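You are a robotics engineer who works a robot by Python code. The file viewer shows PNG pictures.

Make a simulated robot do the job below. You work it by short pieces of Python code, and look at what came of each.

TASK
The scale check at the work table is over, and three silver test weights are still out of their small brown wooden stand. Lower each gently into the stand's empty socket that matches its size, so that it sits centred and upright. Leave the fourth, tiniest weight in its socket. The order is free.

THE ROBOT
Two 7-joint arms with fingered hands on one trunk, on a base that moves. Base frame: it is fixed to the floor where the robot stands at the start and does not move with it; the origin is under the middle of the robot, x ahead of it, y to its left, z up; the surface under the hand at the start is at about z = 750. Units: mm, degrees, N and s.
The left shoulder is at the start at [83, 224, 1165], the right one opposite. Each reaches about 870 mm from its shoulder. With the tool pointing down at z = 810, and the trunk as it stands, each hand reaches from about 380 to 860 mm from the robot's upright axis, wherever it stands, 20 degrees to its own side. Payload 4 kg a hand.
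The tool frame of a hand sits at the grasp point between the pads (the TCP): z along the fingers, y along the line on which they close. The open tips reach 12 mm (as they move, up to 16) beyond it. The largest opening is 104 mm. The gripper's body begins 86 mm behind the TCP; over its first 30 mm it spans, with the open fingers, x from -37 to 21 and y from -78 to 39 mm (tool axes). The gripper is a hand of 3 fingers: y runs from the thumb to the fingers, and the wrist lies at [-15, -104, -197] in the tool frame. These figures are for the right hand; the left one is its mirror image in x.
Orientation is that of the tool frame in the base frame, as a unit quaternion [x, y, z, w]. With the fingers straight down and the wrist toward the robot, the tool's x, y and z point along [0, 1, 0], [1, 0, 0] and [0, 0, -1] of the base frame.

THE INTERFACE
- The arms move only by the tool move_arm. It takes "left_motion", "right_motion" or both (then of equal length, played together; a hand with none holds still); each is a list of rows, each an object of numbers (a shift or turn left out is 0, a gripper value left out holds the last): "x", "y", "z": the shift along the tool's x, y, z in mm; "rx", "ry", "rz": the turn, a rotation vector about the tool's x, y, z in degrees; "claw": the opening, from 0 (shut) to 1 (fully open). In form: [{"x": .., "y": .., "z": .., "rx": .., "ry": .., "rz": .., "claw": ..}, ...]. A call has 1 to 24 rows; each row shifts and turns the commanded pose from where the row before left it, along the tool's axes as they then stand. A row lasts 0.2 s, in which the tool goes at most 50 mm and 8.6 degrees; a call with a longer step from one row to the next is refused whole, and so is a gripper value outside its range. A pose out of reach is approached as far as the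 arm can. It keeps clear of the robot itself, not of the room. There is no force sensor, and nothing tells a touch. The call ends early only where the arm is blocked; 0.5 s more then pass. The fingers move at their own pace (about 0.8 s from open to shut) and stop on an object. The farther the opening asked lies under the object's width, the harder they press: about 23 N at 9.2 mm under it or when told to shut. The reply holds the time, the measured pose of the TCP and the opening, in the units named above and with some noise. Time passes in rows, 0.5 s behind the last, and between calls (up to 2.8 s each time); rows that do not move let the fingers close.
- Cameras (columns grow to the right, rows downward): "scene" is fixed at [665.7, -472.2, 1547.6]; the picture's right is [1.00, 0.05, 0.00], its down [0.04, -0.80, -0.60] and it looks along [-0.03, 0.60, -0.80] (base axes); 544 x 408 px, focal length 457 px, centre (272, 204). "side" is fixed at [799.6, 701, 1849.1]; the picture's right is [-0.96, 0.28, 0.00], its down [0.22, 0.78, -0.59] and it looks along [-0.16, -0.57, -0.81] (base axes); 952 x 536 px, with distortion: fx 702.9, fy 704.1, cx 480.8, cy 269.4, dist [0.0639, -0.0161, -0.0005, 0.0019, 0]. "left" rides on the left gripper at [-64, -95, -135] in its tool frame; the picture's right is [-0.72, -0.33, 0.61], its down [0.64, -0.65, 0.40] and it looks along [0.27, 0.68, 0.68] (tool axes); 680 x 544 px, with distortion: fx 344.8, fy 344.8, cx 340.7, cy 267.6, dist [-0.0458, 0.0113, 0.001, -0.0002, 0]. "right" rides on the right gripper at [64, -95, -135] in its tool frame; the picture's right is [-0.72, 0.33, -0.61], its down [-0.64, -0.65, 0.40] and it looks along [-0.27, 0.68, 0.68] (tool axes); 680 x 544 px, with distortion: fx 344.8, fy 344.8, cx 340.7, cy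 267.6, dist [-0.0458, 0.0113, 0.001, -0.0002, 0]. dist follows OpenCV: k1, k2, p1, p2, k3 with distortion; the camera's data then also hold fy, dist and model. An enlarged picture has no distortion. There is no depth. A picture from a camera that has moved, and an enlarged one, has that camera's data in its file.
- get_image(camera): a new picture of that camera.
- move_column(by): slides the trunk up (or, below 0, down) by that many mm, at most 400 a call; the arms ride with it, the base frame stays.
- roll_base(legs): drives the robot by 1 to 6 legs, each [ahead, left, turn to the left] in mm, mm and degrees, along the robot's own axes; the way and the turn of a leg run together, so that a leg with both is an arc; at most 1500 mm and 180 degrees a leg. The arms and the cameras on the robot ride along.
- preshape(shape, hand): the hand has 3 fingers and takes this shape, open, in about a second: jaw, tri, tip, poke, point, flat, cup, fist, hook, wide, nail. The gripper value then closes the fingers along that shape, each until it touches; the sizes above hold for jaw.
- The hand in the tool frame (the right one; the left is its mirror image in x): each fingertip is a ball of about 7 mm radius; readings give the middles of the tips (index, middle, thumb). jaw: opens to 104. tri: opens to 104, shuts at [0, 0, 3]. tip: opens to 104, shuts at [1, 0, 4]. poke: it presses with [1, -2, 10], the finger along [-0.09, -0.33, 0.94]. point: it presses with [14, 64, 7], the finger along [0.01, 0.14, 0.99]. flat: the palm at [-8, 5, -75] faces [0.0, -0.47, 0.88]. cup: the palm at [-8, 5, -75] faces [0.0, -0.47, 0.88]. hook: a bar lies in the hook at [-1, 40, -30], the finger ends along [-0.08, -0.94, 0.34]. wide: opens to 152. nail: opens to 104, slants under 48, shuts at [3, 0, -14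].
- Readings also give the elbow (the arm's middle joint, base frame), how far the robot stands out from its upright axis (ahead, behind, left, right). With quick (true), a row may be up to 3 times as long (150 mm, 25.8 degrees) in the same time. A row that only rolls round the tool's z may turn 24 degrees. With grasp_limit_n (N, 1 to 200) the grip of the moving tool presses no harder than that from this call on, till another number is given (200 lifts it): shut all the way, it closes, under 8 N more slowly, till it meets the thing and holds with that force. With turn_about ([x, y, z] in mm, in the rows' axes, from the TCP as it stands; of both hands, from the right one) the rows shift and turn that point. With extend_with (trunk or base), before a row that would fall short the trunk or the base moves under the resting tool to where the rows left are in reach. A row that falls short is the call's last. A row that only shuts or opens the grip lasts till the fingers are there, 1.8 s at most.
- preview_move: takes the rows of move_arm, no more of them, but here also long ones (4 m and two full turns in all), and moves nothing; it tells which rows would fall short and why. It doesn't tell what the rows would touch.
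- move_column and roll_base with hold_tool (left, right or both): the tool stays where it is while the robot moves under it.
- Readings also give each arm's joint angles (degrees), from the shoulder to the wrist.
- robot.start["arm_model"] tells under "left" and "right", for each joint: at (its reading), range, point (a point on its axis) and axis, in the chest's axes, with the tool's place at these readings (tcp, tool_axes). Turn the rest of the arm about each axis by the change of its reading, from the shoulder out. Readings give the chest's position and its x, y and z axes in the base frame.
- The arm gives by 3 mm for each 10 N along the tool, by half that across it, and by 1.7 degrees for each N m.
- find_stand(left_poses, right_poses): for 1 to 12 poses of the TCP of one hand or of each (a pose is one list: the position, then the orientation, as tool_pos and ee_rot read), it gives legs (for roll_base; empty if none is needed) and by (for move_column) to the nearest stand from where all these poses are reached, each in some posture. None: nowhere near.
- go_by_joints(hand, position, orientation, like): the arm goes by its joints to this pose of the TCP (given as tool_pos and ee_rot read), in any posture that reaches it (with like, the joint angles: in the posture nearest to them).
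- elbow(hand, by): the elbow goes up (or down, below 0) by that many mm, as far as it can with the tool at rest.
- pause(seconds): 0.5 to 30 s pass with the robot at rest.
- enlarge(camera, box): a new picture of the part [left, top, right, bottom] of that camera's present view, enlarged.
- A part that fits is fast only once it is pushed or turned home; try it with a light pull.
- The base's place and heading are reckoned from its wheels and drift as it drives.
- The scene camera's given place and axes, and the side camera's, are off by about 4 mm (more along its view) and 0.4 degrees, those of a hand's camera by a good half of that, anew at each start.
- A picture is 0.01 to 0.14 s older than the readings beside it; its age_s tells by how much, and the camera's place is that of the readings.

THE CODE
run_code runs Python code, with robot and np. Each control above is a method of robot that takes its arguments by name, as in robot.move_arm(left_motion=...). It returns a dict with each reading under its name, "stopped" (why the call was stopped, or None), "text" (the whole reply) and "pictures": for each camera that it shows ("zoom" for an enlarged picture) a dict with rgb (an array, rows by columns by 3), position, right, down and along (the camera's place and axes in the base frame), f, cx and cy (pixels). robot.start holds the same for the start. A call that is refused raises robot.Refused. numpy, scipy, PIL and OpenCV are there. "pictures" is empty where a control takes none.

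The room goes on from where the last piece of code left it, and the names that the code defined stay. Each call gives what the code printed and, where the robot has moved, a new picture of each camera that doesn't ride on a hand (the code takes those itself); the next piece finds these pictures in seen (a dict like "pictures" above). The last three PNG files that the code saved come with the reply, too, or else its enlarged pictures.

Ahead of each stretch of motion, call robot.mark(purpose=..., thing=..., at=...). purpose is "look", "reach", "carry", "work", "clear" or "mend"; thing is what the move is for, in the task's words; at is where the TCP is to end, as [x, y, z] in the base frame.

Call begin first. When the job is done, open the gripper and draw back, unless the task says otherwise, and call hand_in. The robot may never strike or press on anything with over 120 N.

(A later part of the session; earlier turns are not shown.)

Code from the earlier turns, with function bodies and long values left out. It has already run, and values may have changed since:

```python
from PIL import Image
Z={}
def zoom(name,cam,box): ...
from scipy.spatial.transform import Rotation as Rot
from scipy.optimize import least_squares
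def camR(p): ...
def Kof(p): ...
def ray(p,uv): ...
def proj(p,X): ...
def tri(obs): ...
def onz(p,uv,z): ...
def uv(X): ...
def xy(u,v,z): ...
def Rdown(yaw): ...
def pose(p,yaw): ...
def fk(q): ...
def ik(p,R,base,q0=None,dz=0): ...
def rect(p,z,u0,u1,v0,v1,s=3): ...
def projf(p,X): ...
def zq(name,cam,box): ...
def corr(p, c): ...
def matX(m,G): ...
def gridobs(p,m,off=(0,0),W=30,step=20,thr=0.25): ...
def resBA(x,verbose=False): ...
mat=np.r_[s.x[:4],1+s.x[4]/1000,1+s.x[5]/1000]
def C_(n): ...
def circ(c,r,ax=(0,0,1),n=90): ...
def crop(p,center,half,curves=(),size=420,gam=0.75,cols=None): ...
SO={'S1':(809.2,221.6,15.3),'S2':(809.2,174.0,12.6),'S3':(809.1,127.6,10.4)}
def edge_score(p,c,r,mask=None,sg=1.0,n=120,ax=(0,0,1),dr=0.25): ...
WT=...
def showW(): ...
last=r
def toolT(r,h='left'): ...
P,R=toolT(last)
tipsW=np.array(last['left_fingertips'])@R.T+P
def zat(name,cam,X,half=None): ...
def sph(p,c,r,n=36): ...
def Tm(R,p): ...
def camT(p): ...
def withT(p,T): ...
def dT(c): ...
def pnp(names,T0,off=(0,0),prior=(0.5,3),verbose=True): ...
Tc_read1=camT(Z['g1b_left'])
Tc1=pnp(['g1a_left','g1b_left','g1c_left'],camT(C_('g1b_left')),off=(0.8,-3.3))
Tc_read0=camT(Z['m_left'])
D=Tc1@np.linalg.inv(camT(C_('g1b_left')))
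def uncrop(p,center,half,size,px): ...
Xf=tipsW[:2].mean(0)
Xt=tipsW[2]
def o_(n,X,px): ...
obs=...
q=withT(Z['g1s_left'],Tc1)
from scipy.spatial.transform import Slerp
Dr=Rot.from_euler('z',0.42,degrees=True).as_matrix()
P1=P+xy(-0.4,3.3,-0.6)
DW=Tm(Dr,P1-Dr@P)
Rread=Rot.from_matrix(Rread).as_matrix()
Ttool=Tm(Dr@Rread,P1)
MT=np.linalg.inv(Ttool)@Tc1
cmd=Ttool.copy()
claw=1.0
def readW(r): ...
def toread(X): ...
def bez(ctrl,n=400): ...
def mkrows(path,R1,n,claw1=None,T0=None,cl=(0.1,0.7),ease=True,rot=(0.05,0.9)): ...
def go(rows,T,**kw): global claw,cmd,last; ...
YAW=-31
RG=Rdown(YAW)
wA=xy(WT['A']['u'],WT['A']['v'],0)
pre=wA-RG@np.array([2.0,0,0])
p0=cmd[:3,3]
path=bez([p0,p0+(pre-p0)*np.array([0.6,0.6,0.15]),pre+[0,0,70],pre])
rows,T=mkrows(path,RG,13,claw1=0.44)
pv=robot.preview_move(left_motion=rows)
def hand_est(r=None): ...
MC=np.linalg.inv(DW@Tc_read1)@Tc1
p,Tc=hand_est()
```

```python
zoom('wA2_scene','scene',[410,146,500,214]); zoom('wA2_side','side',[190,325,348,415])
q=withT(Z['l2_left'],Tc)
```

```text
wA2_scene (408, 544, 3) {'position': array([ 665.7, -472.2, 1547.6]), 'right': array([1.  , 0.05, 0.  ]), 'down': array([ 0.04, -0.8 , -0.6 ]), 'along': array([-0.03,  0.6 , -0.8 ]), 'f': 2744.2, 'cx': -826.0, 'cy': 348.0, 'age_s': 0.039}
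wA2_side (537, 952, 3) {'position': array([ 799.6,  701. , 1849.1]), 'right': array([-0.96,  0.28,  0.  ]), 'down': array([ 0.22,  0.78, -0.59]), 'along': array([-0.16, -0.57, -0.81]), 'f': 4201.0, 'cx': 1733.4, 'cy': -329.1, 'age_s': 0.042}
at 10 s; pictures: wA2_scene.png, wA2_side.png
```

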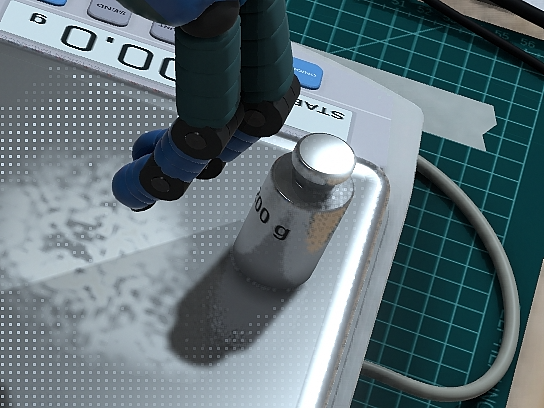

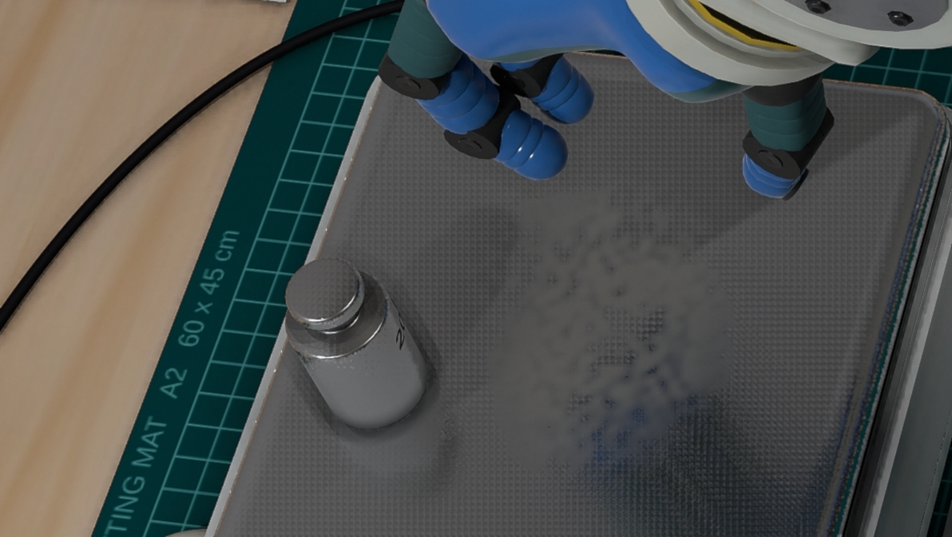

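```python
X,e=tri([(C_('wA2_scene'),(326,155)),(C_('wA2_side'),(324,290))]); print(uv(X),e)
WT['A'].update(u=uv(X)[0],v=uv(X)[1])
def wcurves(w): return [circ(xy(w['u'],w['v'],w['z0']),w['r'],n=36),circ(xy(w['u'],w['v'],w['zs']),w['r'],n=36),circ(xy(w['u'],w['v'],w['zt']),w['rk'],n=36)]
def scurves(k): u,v,r_=SO[k]; return [circ(xy(u,v,766.1),r_,n=36),circ(xy(u,v,756.6),r_,n=36)]
def wc(w): return xy(w['u'],w['v'],(w['z0']+w['zt'])/2)
ims=[]
for k,cam in [('A','scene'),('A','side'),('B','scene'),('C','scene')]:
    w=WT[k]; zat('t_'+cam,cam,wc(w)); ims.append(crop(C_('t_'+cam),wc(w),w['r']*2.5,wcurves(w),gam=0.6))
ims2=[]
for k in SO:
    c=xy(*SO[k][:2],765); zat('t_scene','scene',c); ims2.append(crop(C_('t_scene'),c,22,scurves(k)))
Image.fromarray(np.vstack([np.hstack(ims),np.hstack(ims2+[0*ims2[0]])])).save('chk.png')
zq('g2a_left','left',[410,140,600,300]);zq('g2b_left','left',[530,210,680,400]);zq('g2c_left','left',[490,380,680,544])
Tc2=pnp(['g2a_left','g2b_left','g2c_left'],Tc); Tt=Tc2@np.linalg.inv(MT); print('tool true',uv(Tt[:3,3]),np.degrees(Rot.from_matrix(cmd[:3,:3].T@Tt[:3,:3]).as_rotvec()))
tipsW=np.array(last['left_fingertips'])@Tt[:3,:3].T+Tt[:3,3]
def zhand(name,Tc_,X,half):
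    base=withT(Z['l2_left'],Tc_); c=projf(base,np.array(X,float))[0]; H,W=544,680
    hw=max(W/12,half*base['f']/((np.array(X)-base['position'])@base['along'])*W/H); hh=hw*H/W
    x0=np.clip(c[0]-hw,0,W-2*hw);y0=np.clip(c[1]-hh,0,H-2*hh)
    return withT(zq(name,'left',[x0,y0,x0+2*hw,y0+2*hh]),Tc_)
def view3(X,half,curves,Tc_,size=560,gam=0.6,cols=None):
    row=[]
    for cam in ['scene','side']:
        zat('v_'+cam,cam,X,half*1.05); row.append(crop(C_('v_'+cam),X,half,curves,size,gam,cols))
    row.append(crop(zhand('v_left',Tc_,X,half*1.1),X,half,curves,size,gam,cols)); return np.hstack(row)
rows=[]
for X in (tipsW[:2].mean(0),tipsW[2]):
    row=[]
    for cam in ['scene','side','left']:
        if cam=='left': p=zhand('v_left',Tc2,X,26)
        else: zat('v_'+cam,cam,X,26); p=C_('v_'+cam)
        row.append(crop(p,X,24,[sph(p,t,6.5) for t in tipsW],size=500,gam=0.6))
    rows.append(np.hstack(row))
Image.fromarray(np.vstack(rows)).save('tips.png')
```

```text
[876.21 502.69 885.62] [0.07, 0.07]
pnp [('g2a_left', 12), ('g2b_left', 14), ('g2c_left', 2)] rms 0.018 sd [0.06 0.1  0.09 0.5  0.55 0.29]
tool true [795.46 458.37 904.75] [0.02 0.01 0.07]
at 10 s; pictures: chk.png, tips.png
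```

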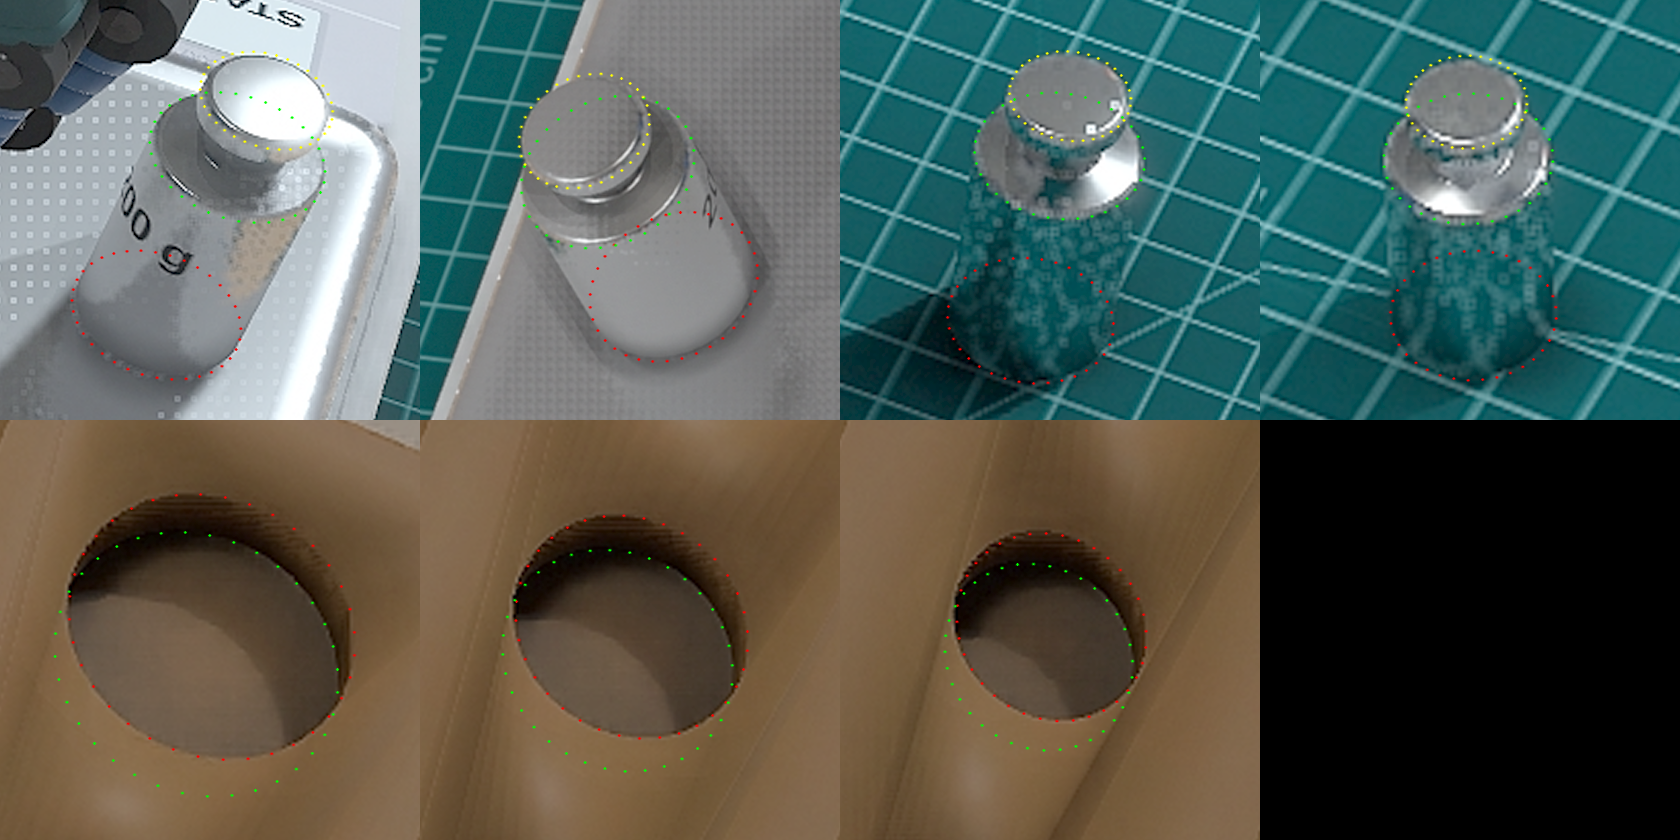

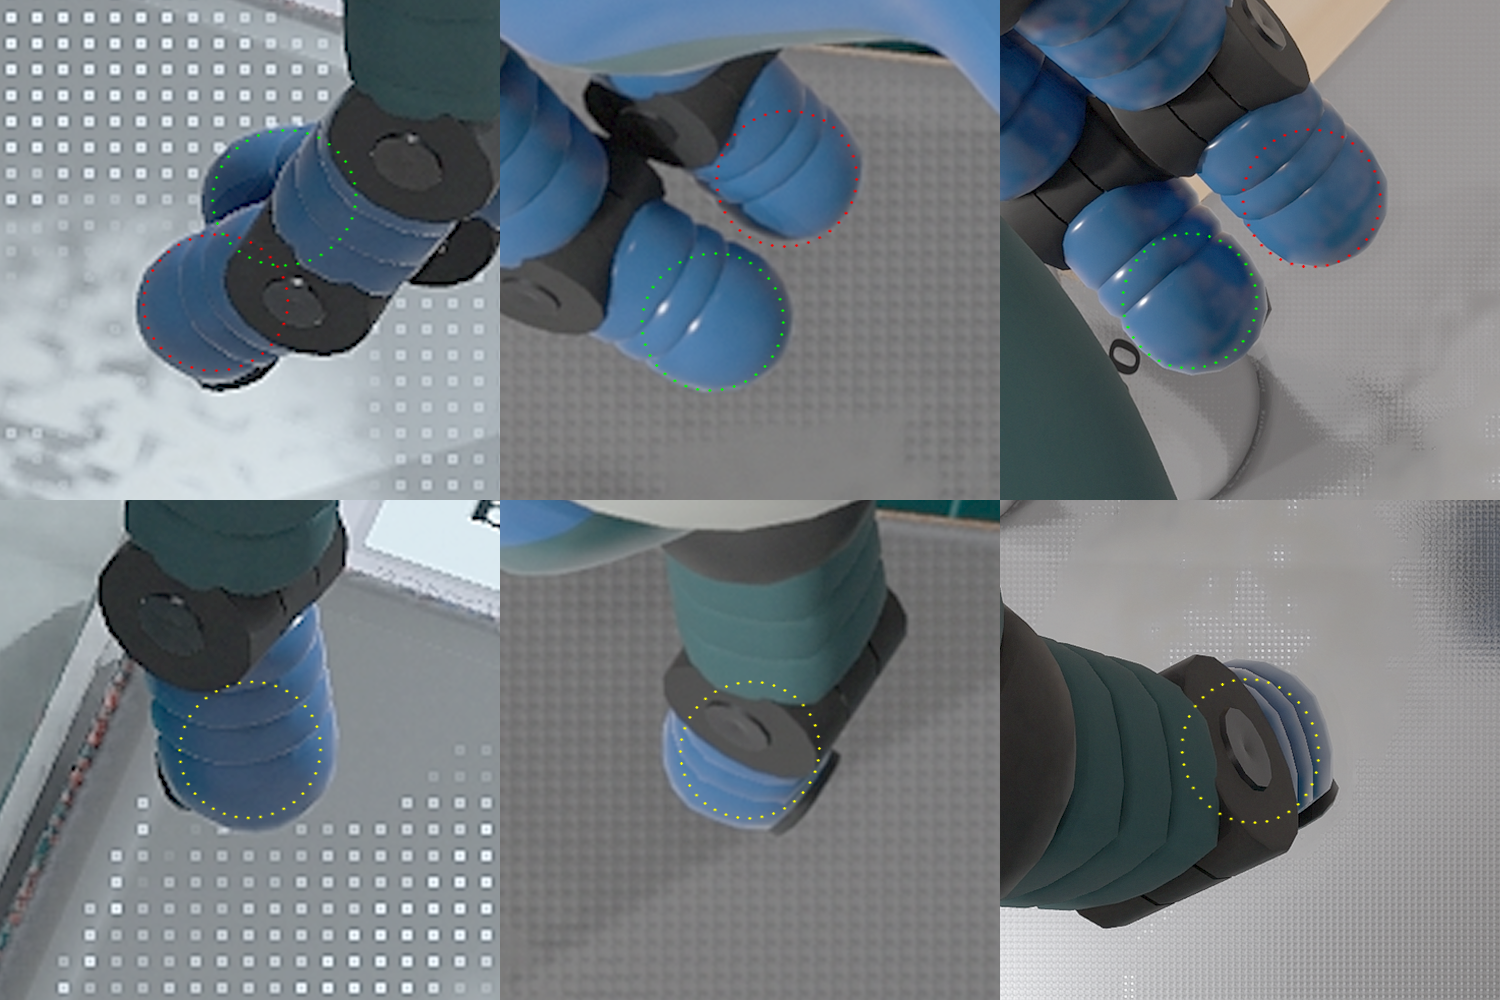

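```python
q0=last['left_joint angles']
tg={'A':xy(876.2,502.7,868),'Aup':xy(876.2,502.7,910),'B':xy(632,517,780),'C':xy(494,395,776),'Cup':xy(494,395,890),'S1':xy(809.5,221.6,793),'S3':xy(809.5,127.5,781)}
for du,dv in [(0,0),(45,10),(60,15),(60,30)]:
    b=np.array([97.8,1.6,0])+xy(du,dv,0); base=(b[0],b[1],-23.0); print(du,dv)
    for k,p in tg.items():
        for yaw in ((-31,-20) if k[0]=='A' else (-31,)):
            q,e,el,w=ik(p,Rdown(yaw),base,q0); print('  ',k,yaw,q.round(0),round(e,1),uv(el).round(0))
zoom('r_side','side',[330,0,760,300]); zoom('r_scene','scene',[0,100,300,408])
```

```text
0 0
   A -31 [ 70.  41. -61.  11. 104. -47. -36.] 14.6 [ 470.  393. 1119.]
   A -20 [ 69.  39. -46.  11.  80. -46. -20.] 5.4 [ 473.  385. 1119.]
   Aup -31 [ 73.  42. -52.  11.  93. -52. -34.] 9.8 [ 473.  394. 1140.]
   Aup -20 [ 71.  38. -16.  11.  50. -53. -20.] 0.6 [ 476.  387. 1140.]
   B -31 [  4.  50.   3.  90.  57. -60. -11.] 0.0 [211. 513. 960.]
   C -31 [-21.  39.   7. 126.  39. -66.   4.] 0.0 [ 78. 468. 923.]
   Cup -31 [-13.  42.  19. 137.  49. -86.   9.] 0.0 [120. 486. 929.]
   S1 -31 [ 41.  24. -24.  69.  28. -64.  17.] 0.0 [407. 359. 963.]
   S3 -31 [ 45.  15. -28.  64.  20. -63.  25.] 0.0 [422. 302. 962.]
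45 10
   A -31 [ 50.  43. -11.  43.  54. -62. -21.] 0.0 [ 463.  453. 1051.]
   A -20 [ 48.  43. -13.  49.  46. -61.  -3.] 0.0 [ 455.  457. 1041.]
   Aup -31 [ 52.  45. -11.  47.  54. -66. -18.] 0.0 [ 464.  460. 1065.]
   Aup -20 [ 50.  45. -12.  53.  47. -66.  -2.] 0.0 [ 457.  463. 1056.]
   B -31 [ -5.  49.   9.  99.  55. -62.  -9.] 0.0 [211. 520. 951.]
   C -31 [-29.  35.  10. 133.  38. -66.   2.] 0.0 [ 76. 457. 927.]
   Cup -31 [-23.  44.  22. 144.  51. -82.  12.] 0.0 [112. 503. 951.]
   S1 -31 [ 34.  26. -24.  83.  25. -69.  22.] 0.0 [421. 385. 939.]
   S3 -31 [ 38.  16. -30.  78.  16. -69.  29.] 0.0 [439. 327. 935.]
60 15
   A -31 [ 45.  45. -11.  51.  54. -63. -16.] 0.0 [ 460.  471. 1037.]
   A -20 [ 44.  45. -12.  57.  46. -63.   0.] 0.0 [ 454.  472. 1029.]
   Aup -31 [ 47.  47. -10.  54.  54. -68. -14.] 0.0 [ 463.  477. 1051.]
   Aup -20 [ 46.  47. -11.  59.  46. -68.   1.] 0.0 [ 458.  479. 1044.]
   B -31 [ -8.  48.  10. 102.  54. -62.  -9.] 0.0 [211. 522. 947.]
   C -31 [-32.  34.  10. 135.  37. -65.   1.] 0.0 [ 76. 455. 929.]
   Cup -31 [-66.  93.  38. 144.  45. -39.  53.] 1.0 [ 153.  592. 1219.]
   S1 -31 [ 32.  26. -24.  87.  23. -70.  23.] 0.0 [426. 393. 932.]
   S3 -31 [ 37.  16. -30.  82.  15. -71.  30.] 0.0 [445. 335. 928.]
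60 30
   A -31 [ 45.  44. -11.  54.  53. -64. -14.] 0.0 [ 458.  484. 1032.]
   A -20 [ 43.  44. -12.  59.  44. -64.   3.] 0.0 [ 453.  485. 1024.]
   Aup -31 [ 47.  46. -11.  57.  53. -68. -12.] 0.0 [ 462.  491. 1047.]
   Aup -20 [ 45.  46. -12.  62.  45. -69.   4.] 0.0 [ 457.  491. 1040.]
   B -31 [ -8.  47.   9. 105.  52. -63.  -6.] 0.0 [211. 535. 945.]
   C -31 [-31.  34.   7. 137.  34. -66.   4.] 0.0 [ 77. 468. 927.]
   Cup -31 [-66.  97.  37. 144.  43. -38.  58.] 8.0 [ 174.  608. 1229.]
   S1 -31 [ 33.  25. -25.  86.  22. -71.  24.] 0.0 [429. 400. 931.]
   S3 -31 [ 37.  15. -31.  80.  14. -71.  32.] 0.0 [449. 340. 929.]
r_side (537, 952, 3) {'position': array([ 799.6,  701. , 1849.1]), 'right': array([-0.96,  0.28,  0.  ]), 'down': array([ 0.22,  0.78, -0.59]), 'along': array([-0.16, -0.57, -0.81]), 'f': 1272.1, 'cx': 362.4, 'cy': 481.4, 'age_s': 0.042}
r_scene (408, 544, 3) {'position': array([ 665.7, -472.2, 1547.6]), 'right': array([1.  , 0.05, 0.  ]), 'down': array([ 0.04, -0.8 , -0.6 ]), 'along': array([-0.03,  0.6 , -0.8 ]), 'f': 605.9, 'cx': 360.3, 'cy': 137.8, 'age_s': 0.039}
at 10 s; pictures: r_side.png, r_scene.png
```

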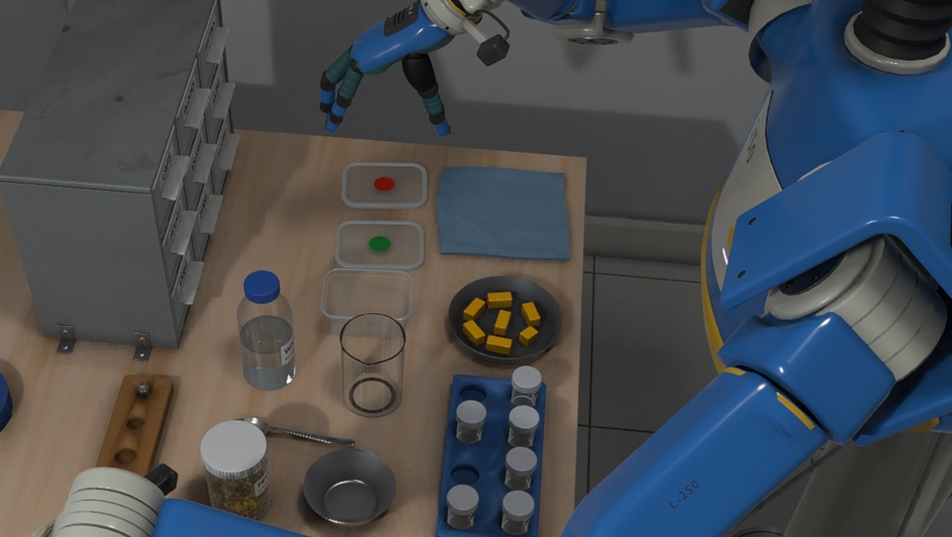

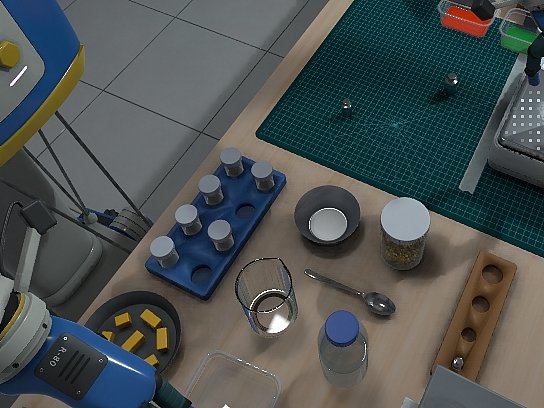

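```python
wA=xy(WT['A']['u'],WT['A']['v'],868)
robot.mark(purpose='reach',thing='largest silver test weight (200 g) on the scale',at=toread(wA))
r=robot.roll_base(legs=[[46,10,0]]); last=r; print({k:r[k] for k in ['stopped','clock','left_tool_pos','left_ee_rot','robot x, y, heading','chest position','right_tool_pos']})
p,Tc=hand_est(); Z['l3_left']=p; Image.fromarray(p['rgb']).save('l3.png')
print('tool by cam reading',uv((Tc@np.linalg.inv(MT))[:3,3]),'read',uv(readW(r)[:3,3]))
```

```text
{'stopped': 'stopped in leg 1: the robot was blocked; the commanded pose is now the measured one', 'clock': 16.2, 'left_tool_pos': [873.4, 84.0, 970.8], 'left_ee_rot': [0.866, 0.499, -0.003, -0.003], 'robot x, y, heading': [95.3, -2.3, -23.2], 'chest position': [100.7, -1.0, 1159.0], 'right_tool_pos': [458.6, -355.4, 977.5]}
tool by cam reading [768.05 428.61 970.64] read [766.61 428.36 970.2 ]
at 16 s; pictures: scene, side, l3.png
```

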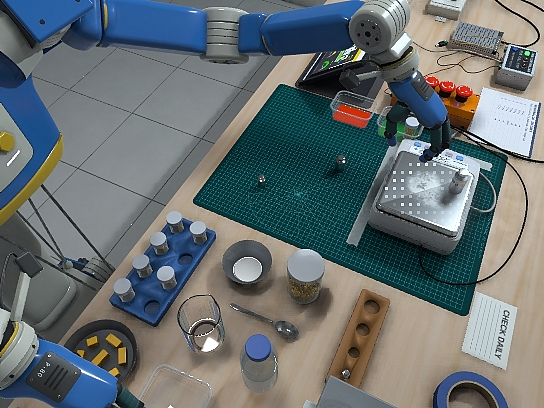

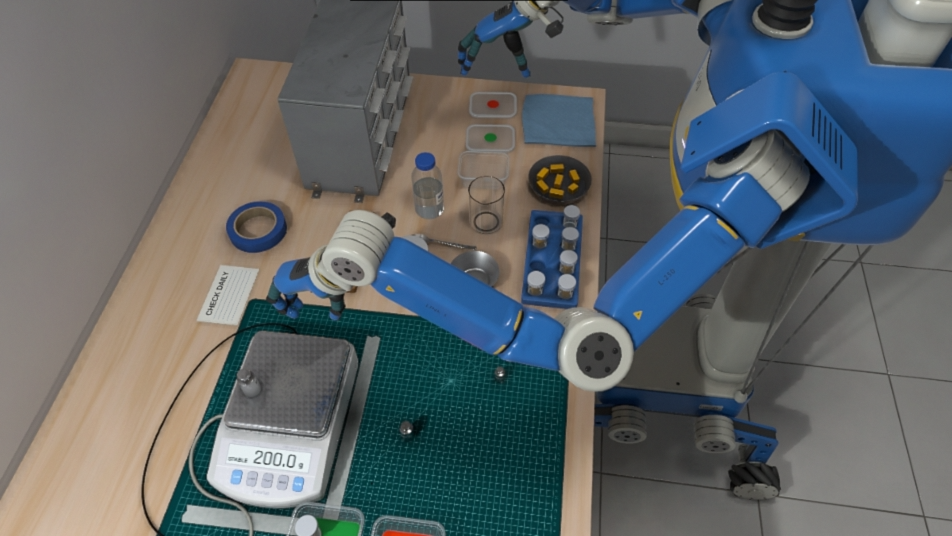

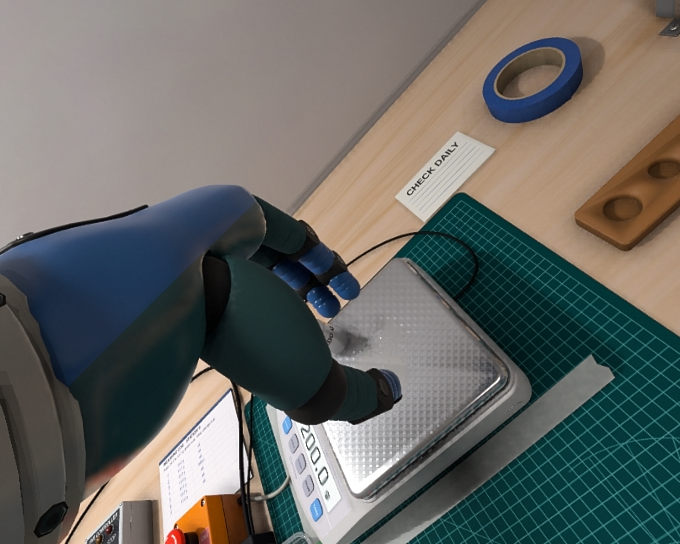

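```python
print(r['text'])
zoom('b_scene','scene',[0,170,200,400]); zoom('b_side','side',[560,330,860,536])
p=robot.get_image(camera='right')['pictures']['right']; Z['r3_right']=p; Image.fromarray(p['rgb']).save('r3.png')
```

```text
clock: 16.2
left_tool_pos: [873.4, 84.0, 970.8]
left_ee_rot: [0.866, 0.499, -0.003, -0.003]
left_opening: 45.0
left_shape: jaw
left_fingertips: [[-5.1, 30.1, 3.6], [11.2, 30.5, 3.8], [0.0, -30.4, 2.6]]
left_joint angles: [41.8, 50.9, -8.8, 80.2, 52.4, -80.2, 3.9]
left_elbow: [532.6, 292.3, 1042.5]
right_tool_pos: [458.6, -355.4, 977.5]
right_ee_rot: [0.835, 0.551, -0.002, 0.0]
right_opening: 103.9
right_shape: jaw
right_fingertips: [[5.7, 57.4, 3.4], [-11.3, 59.1, 3.9], [0.1, -58.8, 1.7]]
right_joint angles: [30.8, 45.2, -16.8, 137.8, 39.3, -109.8, 51.5]
right_elbow: [157.0, -492.7, 983.0]
trunk travel left (down, up): [-574.0, 366.0]
robot x, y, heading: [95.3, -2.3, -23.2]
stands out: [748.0, 331.0, 520.0, 505.0]
chest position: [100.7, -1.0, 1159.0]
chest axes: [[0.9188, -0.3948, -0.0035], [0.3948, 0.9188, -0.0012], [0.0037, -0.0003, 1.0]]
stopped in leg 1: the robot was blocked; the commanded pose is now the measured one
b_scene (408, 544, 3) {'position': array([ 665.7, -472.2, 1547.6]), 'right': array([1.  , 0.05, 0.  ]), 'down': array([ 0.04, -0.8 , -0.6 ]), 'along': array([-0.03,  0.6 , -0.8 ]), 'f': 811.3, 'cx': 482.5, 'cy': 60.3, 'age_s': 0.047}
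b_side (537, 952, 3) {'position': array([ 799.6,  701. , 1849.1]), 'right': array([-0.96,  0.28,  0.  ]), 'down': array([ 0.22,  0.78, -0.59]), 'along': array([-0.16, -0.57, -0.81]), 'f': 1847.2, 'cx': -115.4, 'cy': -156.4, 'age_s': 0.016}
at 16 s; pictures: b_scene.png, b_side.png, r3.png
```

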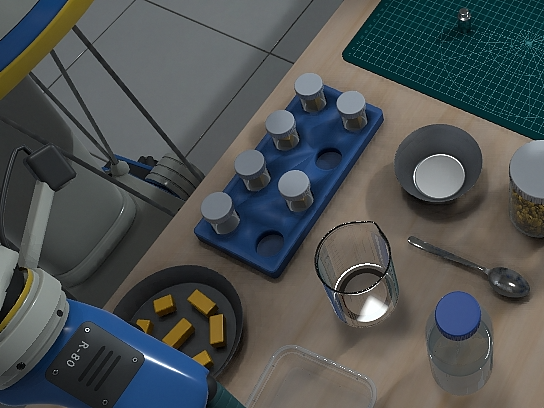

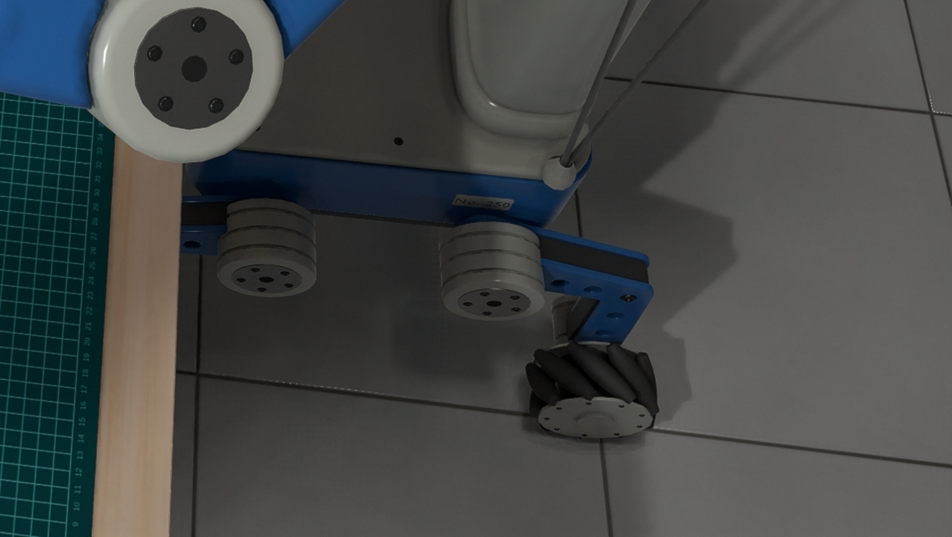

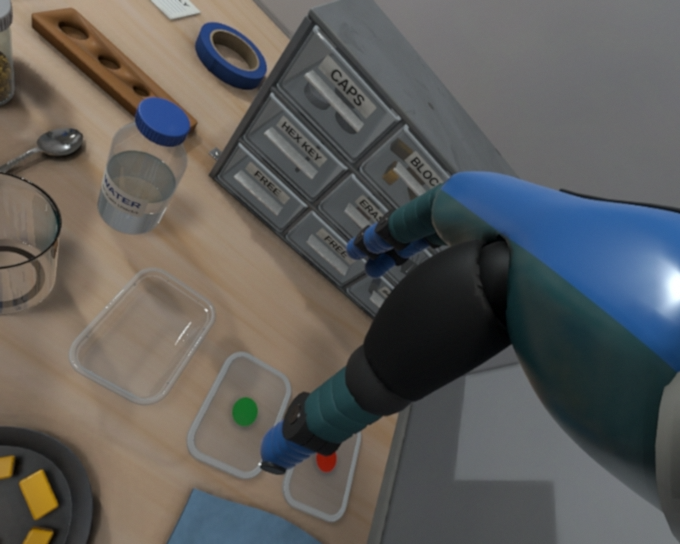

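```python
def Rtilt(yaw,pitch): return Rdown(yaw)@Rot.from_euler('x',-pitch,degrees=True).as_matrix()
print(Rtilt(0,10).round(2))
q0=last['left_joint angles']; base=(95.3-1,-2.3+2,-22.8)
for yaw in (-20,-10,0):
    for pit in (0,4,6,8,10):
        o=[]
        for z in (868,905):
            q,e,el,w=ik(xy(876.2,502.7,z),Rtilt(yaw,pit),base,q0); o+=[q.round(0),round(e,1)]
        print(yaw,pit,*o)
zq('g3a_left','left',[400,170,580,314]);zq('g3b_left','left',[520,220,680,400]);zq('g3c_left','left',[480,380,680,544]);zq('g3d_left','left',[380,420,560,544]);zq('g3s_left','left',[540,120,680,260])
Tc3=pnp(['g3a_left','g3b_left','g3c_left','g3d_left'],Tc); Tt=Tc3@np.linalg.inv(MT); print('tool true',uv(Tt[:3,3]),np.degrees(Rot.from_matrix(RG.T@Tt[:3,:3]).as_rotvec()))
Dd=Tc3@np.linalg.inv(Tc); print(np.degrees(Rot.from_matrix(Dd[:3,:3]).as_rotvec()))
ims=[]
for k,cam in [('A','scene'),('A','side'),('B','scene'),('C','scene')]:
    w=WT[k]; zat('t_'+cam,cam,wc(w)); ims.append(crop(C_('t_'+cam),wc(w),w['r']*2.5,wcurves(w),gam=0.6))
ims2=[]
for k in SO:
    c=xy(*SO[k][:2],765); zat('t_scene','scene',c); ims2.append(crop(C_('t_scene'),c,22,scurves(k)))
ims2.append(crop(withT(Z['g3s_left'],Tc3),xy(*SO['S1'][:2],765),22,scurves('S1')))
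Image.fromarray(np.vstack([np.hstack(ims),np.hstack(ims2)])).save('chk.png')
```

```text
[[ 0.    0.98  0.17]
 [ 1.    0.    0.  ]
 [ 0.    0.17 -0.98]]
-20 0 [ 70.  40. -58.  11.  92. -45. -20.] 8.8 [ 72.  40. -39.  11.  73. -50. -19.] 4.4
-20 4 [ 65.  37. -12.  16.  50. -47. -21.] 0.0 [ 62.  40. -13.  26.  48. -53. -15.] 0.0
-20 6 [ 59.  39. -12.  26.  49. -48. -16.] 0.0 [ 59.  41. -13.  32.  48. -53. -12.] 0.0
-20 8 [ 56.  39. -12.  31.  49. -47. -14.] 0.0 [ 56.  41. -12.  37.  48. -52. -11.] 0.0
-20 10 [ 53.  40. -11.  35.  49. -46. -13.] 0.0 [ 54.  42. -11.  40.  48. -51.  -9.] 0.0
-10 0 [ 69.  37. -35.  11.  60. -46.  -5.] 3.1 [ 68.  38. -17.  18.  42. -54.  -3.] 0.0
-10 4 [ 59.  38. -16.  28.  40. -49.   2.] 0.0 [ 59.  40. -16.  34.  40. -55.   4.] 0.0
-10 6 [ 56.  39. -16.  34.  39. -49.   4.] 0.0 [ 57.  41. -15.  38.  39. -54.   6.] 0.0
-10 8 [ 53.  39. -15.  38.  38. -48.   6.] 0.0 [ 54.  41. -15.  42.  38. -53.   8.] 0.0
-10 10 [ 51.  40. -14.  41.  36. -47.   8.] 0.0 [ 52.  42. -14.  45.  37. -52.   9.] 0.0
0 0 [ 69.  34. -22.  11.  38. -48.  10.] 0.3 [ 66.  38. -20.  24.  35. -57.  14.] 0.0
0 4 [ 58.  38. -19.  32.  31. -52.  19.] 0.0 [ 59.  40. -18.  37.  31. -57.  20.] 0.0
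0 6 [ 56.  38. -18.  37.  29. -52.  21.] 0.0 [ 57.  40. -17.  41.  30. -57.  22.] 0.0
0 8 [ 53.  39. -17.  40.  27. -51.  23.] 0.0 [ 54.  40. -17.  44.  28. -56.  23.] 0.0
0 10 [ 51.  39. -16.  44.  25. -50.  25.] 0.0 [ 52.  41. -16.  48.  26. -55.  25.] 0.0
pnp [('g3a_left', 13), ('g3b_left', 19), ('g3c_left', 12), ('g3d_left', 2)] rms 0.028 sd [0.04 0.07 0.06 0.45 0.4  0.19]
tool true [768.13 428.85 970.72] [ 0.39 -0.17 -1.26]
[ 0.06  0.07 -0.11]
at 16 s; pictures: chk.png
```

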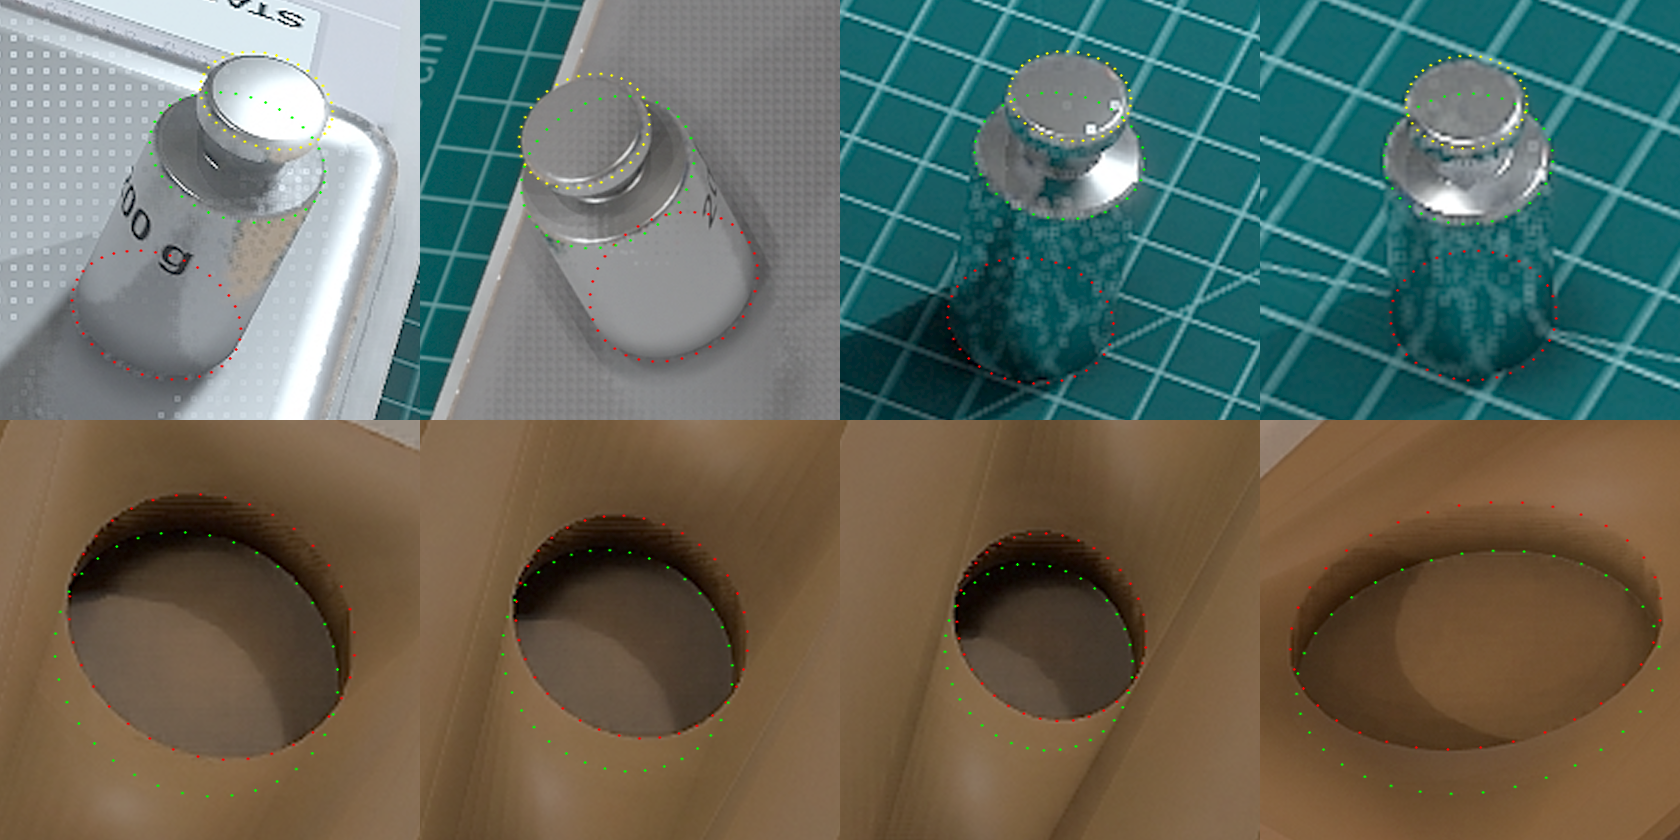

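```python
cmd=Tt.copy()
RA=Rtilt(-5,5); gA=np.array([3.0,1.0,3.3])
graspA=xy(WT['A']['u'],WT['A']['v'],864)-RA@gA
pre=graspA+[0,0,36]
p0=cmd[:3,3]; path=bez([p0,p0+(pre-p0)*np.array([0.6,0.6,0.15]),pre+[0,0,45],pre])
rows,T=mkrows(path,RA,9,claw1=0.40,rot=(0.0,0.9))
print([(round(np.linalg.norm([a['x'],a['y'],a['z']])),round(np.linalg.norm([a['rx'],a['ry'],a['rz']]),1)) for a in rows])
r2,_=mkrows(bez([pre,graspA]),RA,4,T0=T)
pv=robot.preview_move(left_motion=rows+r2); print(pv['text'],toread(graspA))
if 'every row is in reach' in pv['text']:
    robot.mark(purpose='reach',thing='largest silver test weight (200 g) on the scale',at=toread(graspA))
    r=go(rows,T)
    p,Tc=hand_est(); Z['l4_left']=p; Image.fromarray(p['rgb']).save('l4.png')
    print('tool by cam reading',uv((Tc@np.linalg.inv(MT))[:3,3]))
```

```text
[(5, np.float64(1.0)), (15, np.float64(2.6)), (21, np.float64(3.7)), (25, np.float64(4.4)), (26, np.float64(4.7)), (25, np.float64(4.4)), (21, np.float64(3.7)), (15, np.float64(0.7)), (5, np.float64(0.0))]
every row is in reach
left fingertips at the last pose, as now bent (base frame): [[1031.0, 97.0, 867.0], [1032.0, 114.0, 867.0], [971.0, 108.0, 863.0]] [1002.1, 104.9, 867.8]
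stopped None t 19.1 cmd [875.93 499.44 903.2 ] read [874.95 498.16 903.4 ] dR [0.06 0.31 0.03] 
 open 42.9 [[-5.8, 28.0, 3.3], [11.6, 27.8, 4.2], [-0.1, -29.0, 4.0]] [56.3, 40.4, -15.0, 41.5, 32.8, -57.5, 14.2] elbow [ 437.61  414.92 1070.  ] chest [99.7, -1.4, 1157.6]
tool by cam reading [875.9  499.66 902.85]
at 19 s; pictures: scene, side, l4.png
```

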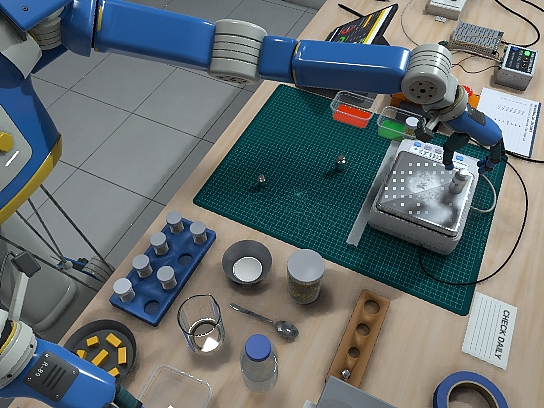

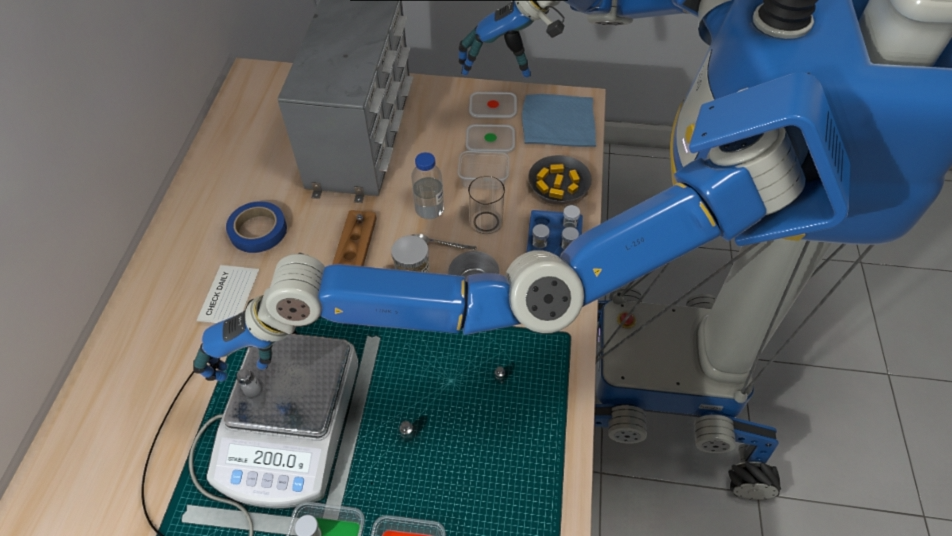

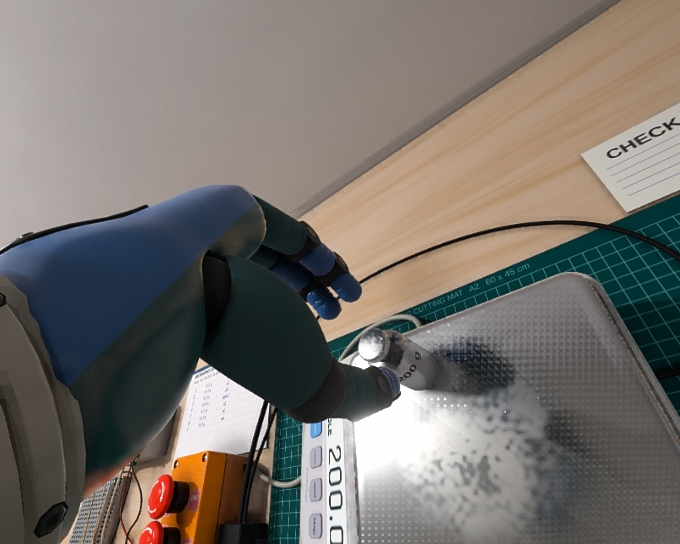

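```python
Tt=Tc@np.linalg.inv(MT)
def tipsof(Tt): return np.array(last['left_fingertips'])@Tt[:3,:3].T+Tt[:3,3]
TR=[6.8,6.8,7.8]
def view3t(X,half,curves,Tc_,size=620,gam=0.6):
    tw=tipsof(Tc_@np.linalg.inv(MT)); row=[]
    for cam in ['scene','side','left']:
        if cam=='left': p=zhand('v_left',Tc_,X,half*1.1)
        else: zat('v_'+cam,cam,X,half*1.05); p=C_('v_'+cam)
        row.append(crop(p,X,half,list(curves)+[sph(p,t,a) for t,a in zip(tw,TR)],size,gam,cols=list(range(len(curves)))+[4,4,4]))
    return np.hstack(row)
X=xy(WT['A']['u'],WT['A']['v'],880)
Image.fromarray(view3t(X,48,wcurves(WT['A']),Tc,size=660)).save('v.png')
```

```text
at 19 s; pictures: v.png
```

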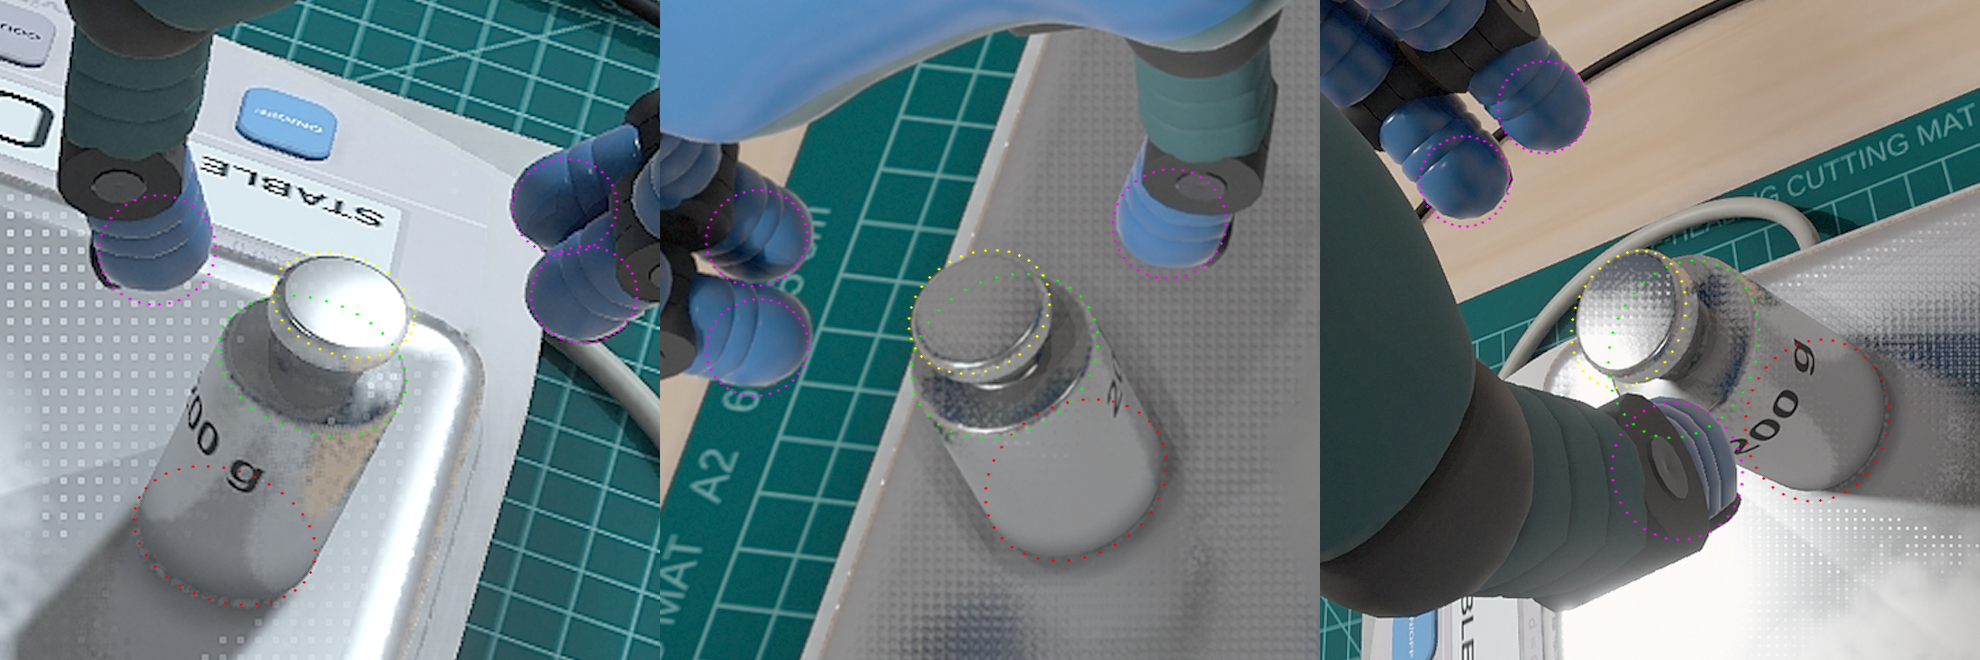

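```python
tgt=graspA+xy(0,0,-0.5)
rows,T=mkrows(bez([cmd[:3,3],tgt]),RA,5)
rows+=[{'x':0},{'claw':0.0}]
r=go(rows,T,grasp_limit_n=7.5)
p,Tc=hand_est(); print('tool by cam reading',uv((Tc@np.linalg.inv(MT))[:3,3]))
X=xy(WT['A']['u'],WT['A']['v'],860)
Image.fromarray(view3t(X,42,wcurves(WT['A']),Tc,size=660)).save('v.png')
```

```text
stopped None t 21.8 cmd [875.93 499.44 866.7 ] read [873.77 499.83 866.3 ] dR [ 0.07  0.32 -0.05] 
 open 21.4 [[-6.0, 16.5, 4.7], [11.4, 15.8, 4.3], [0.3, -20.0, 3.0]] [55.2, 38.5, -15.1, 37.5, 32.4, -52.7, 13.3] elbow [ 439.44  407.65 1055.2 ] chest [99.7, -1.5, 1157.6]
tool by cam reading [875.29 500.47 866.3 ]
at 22 s; pictures: scene, side, v.png
```

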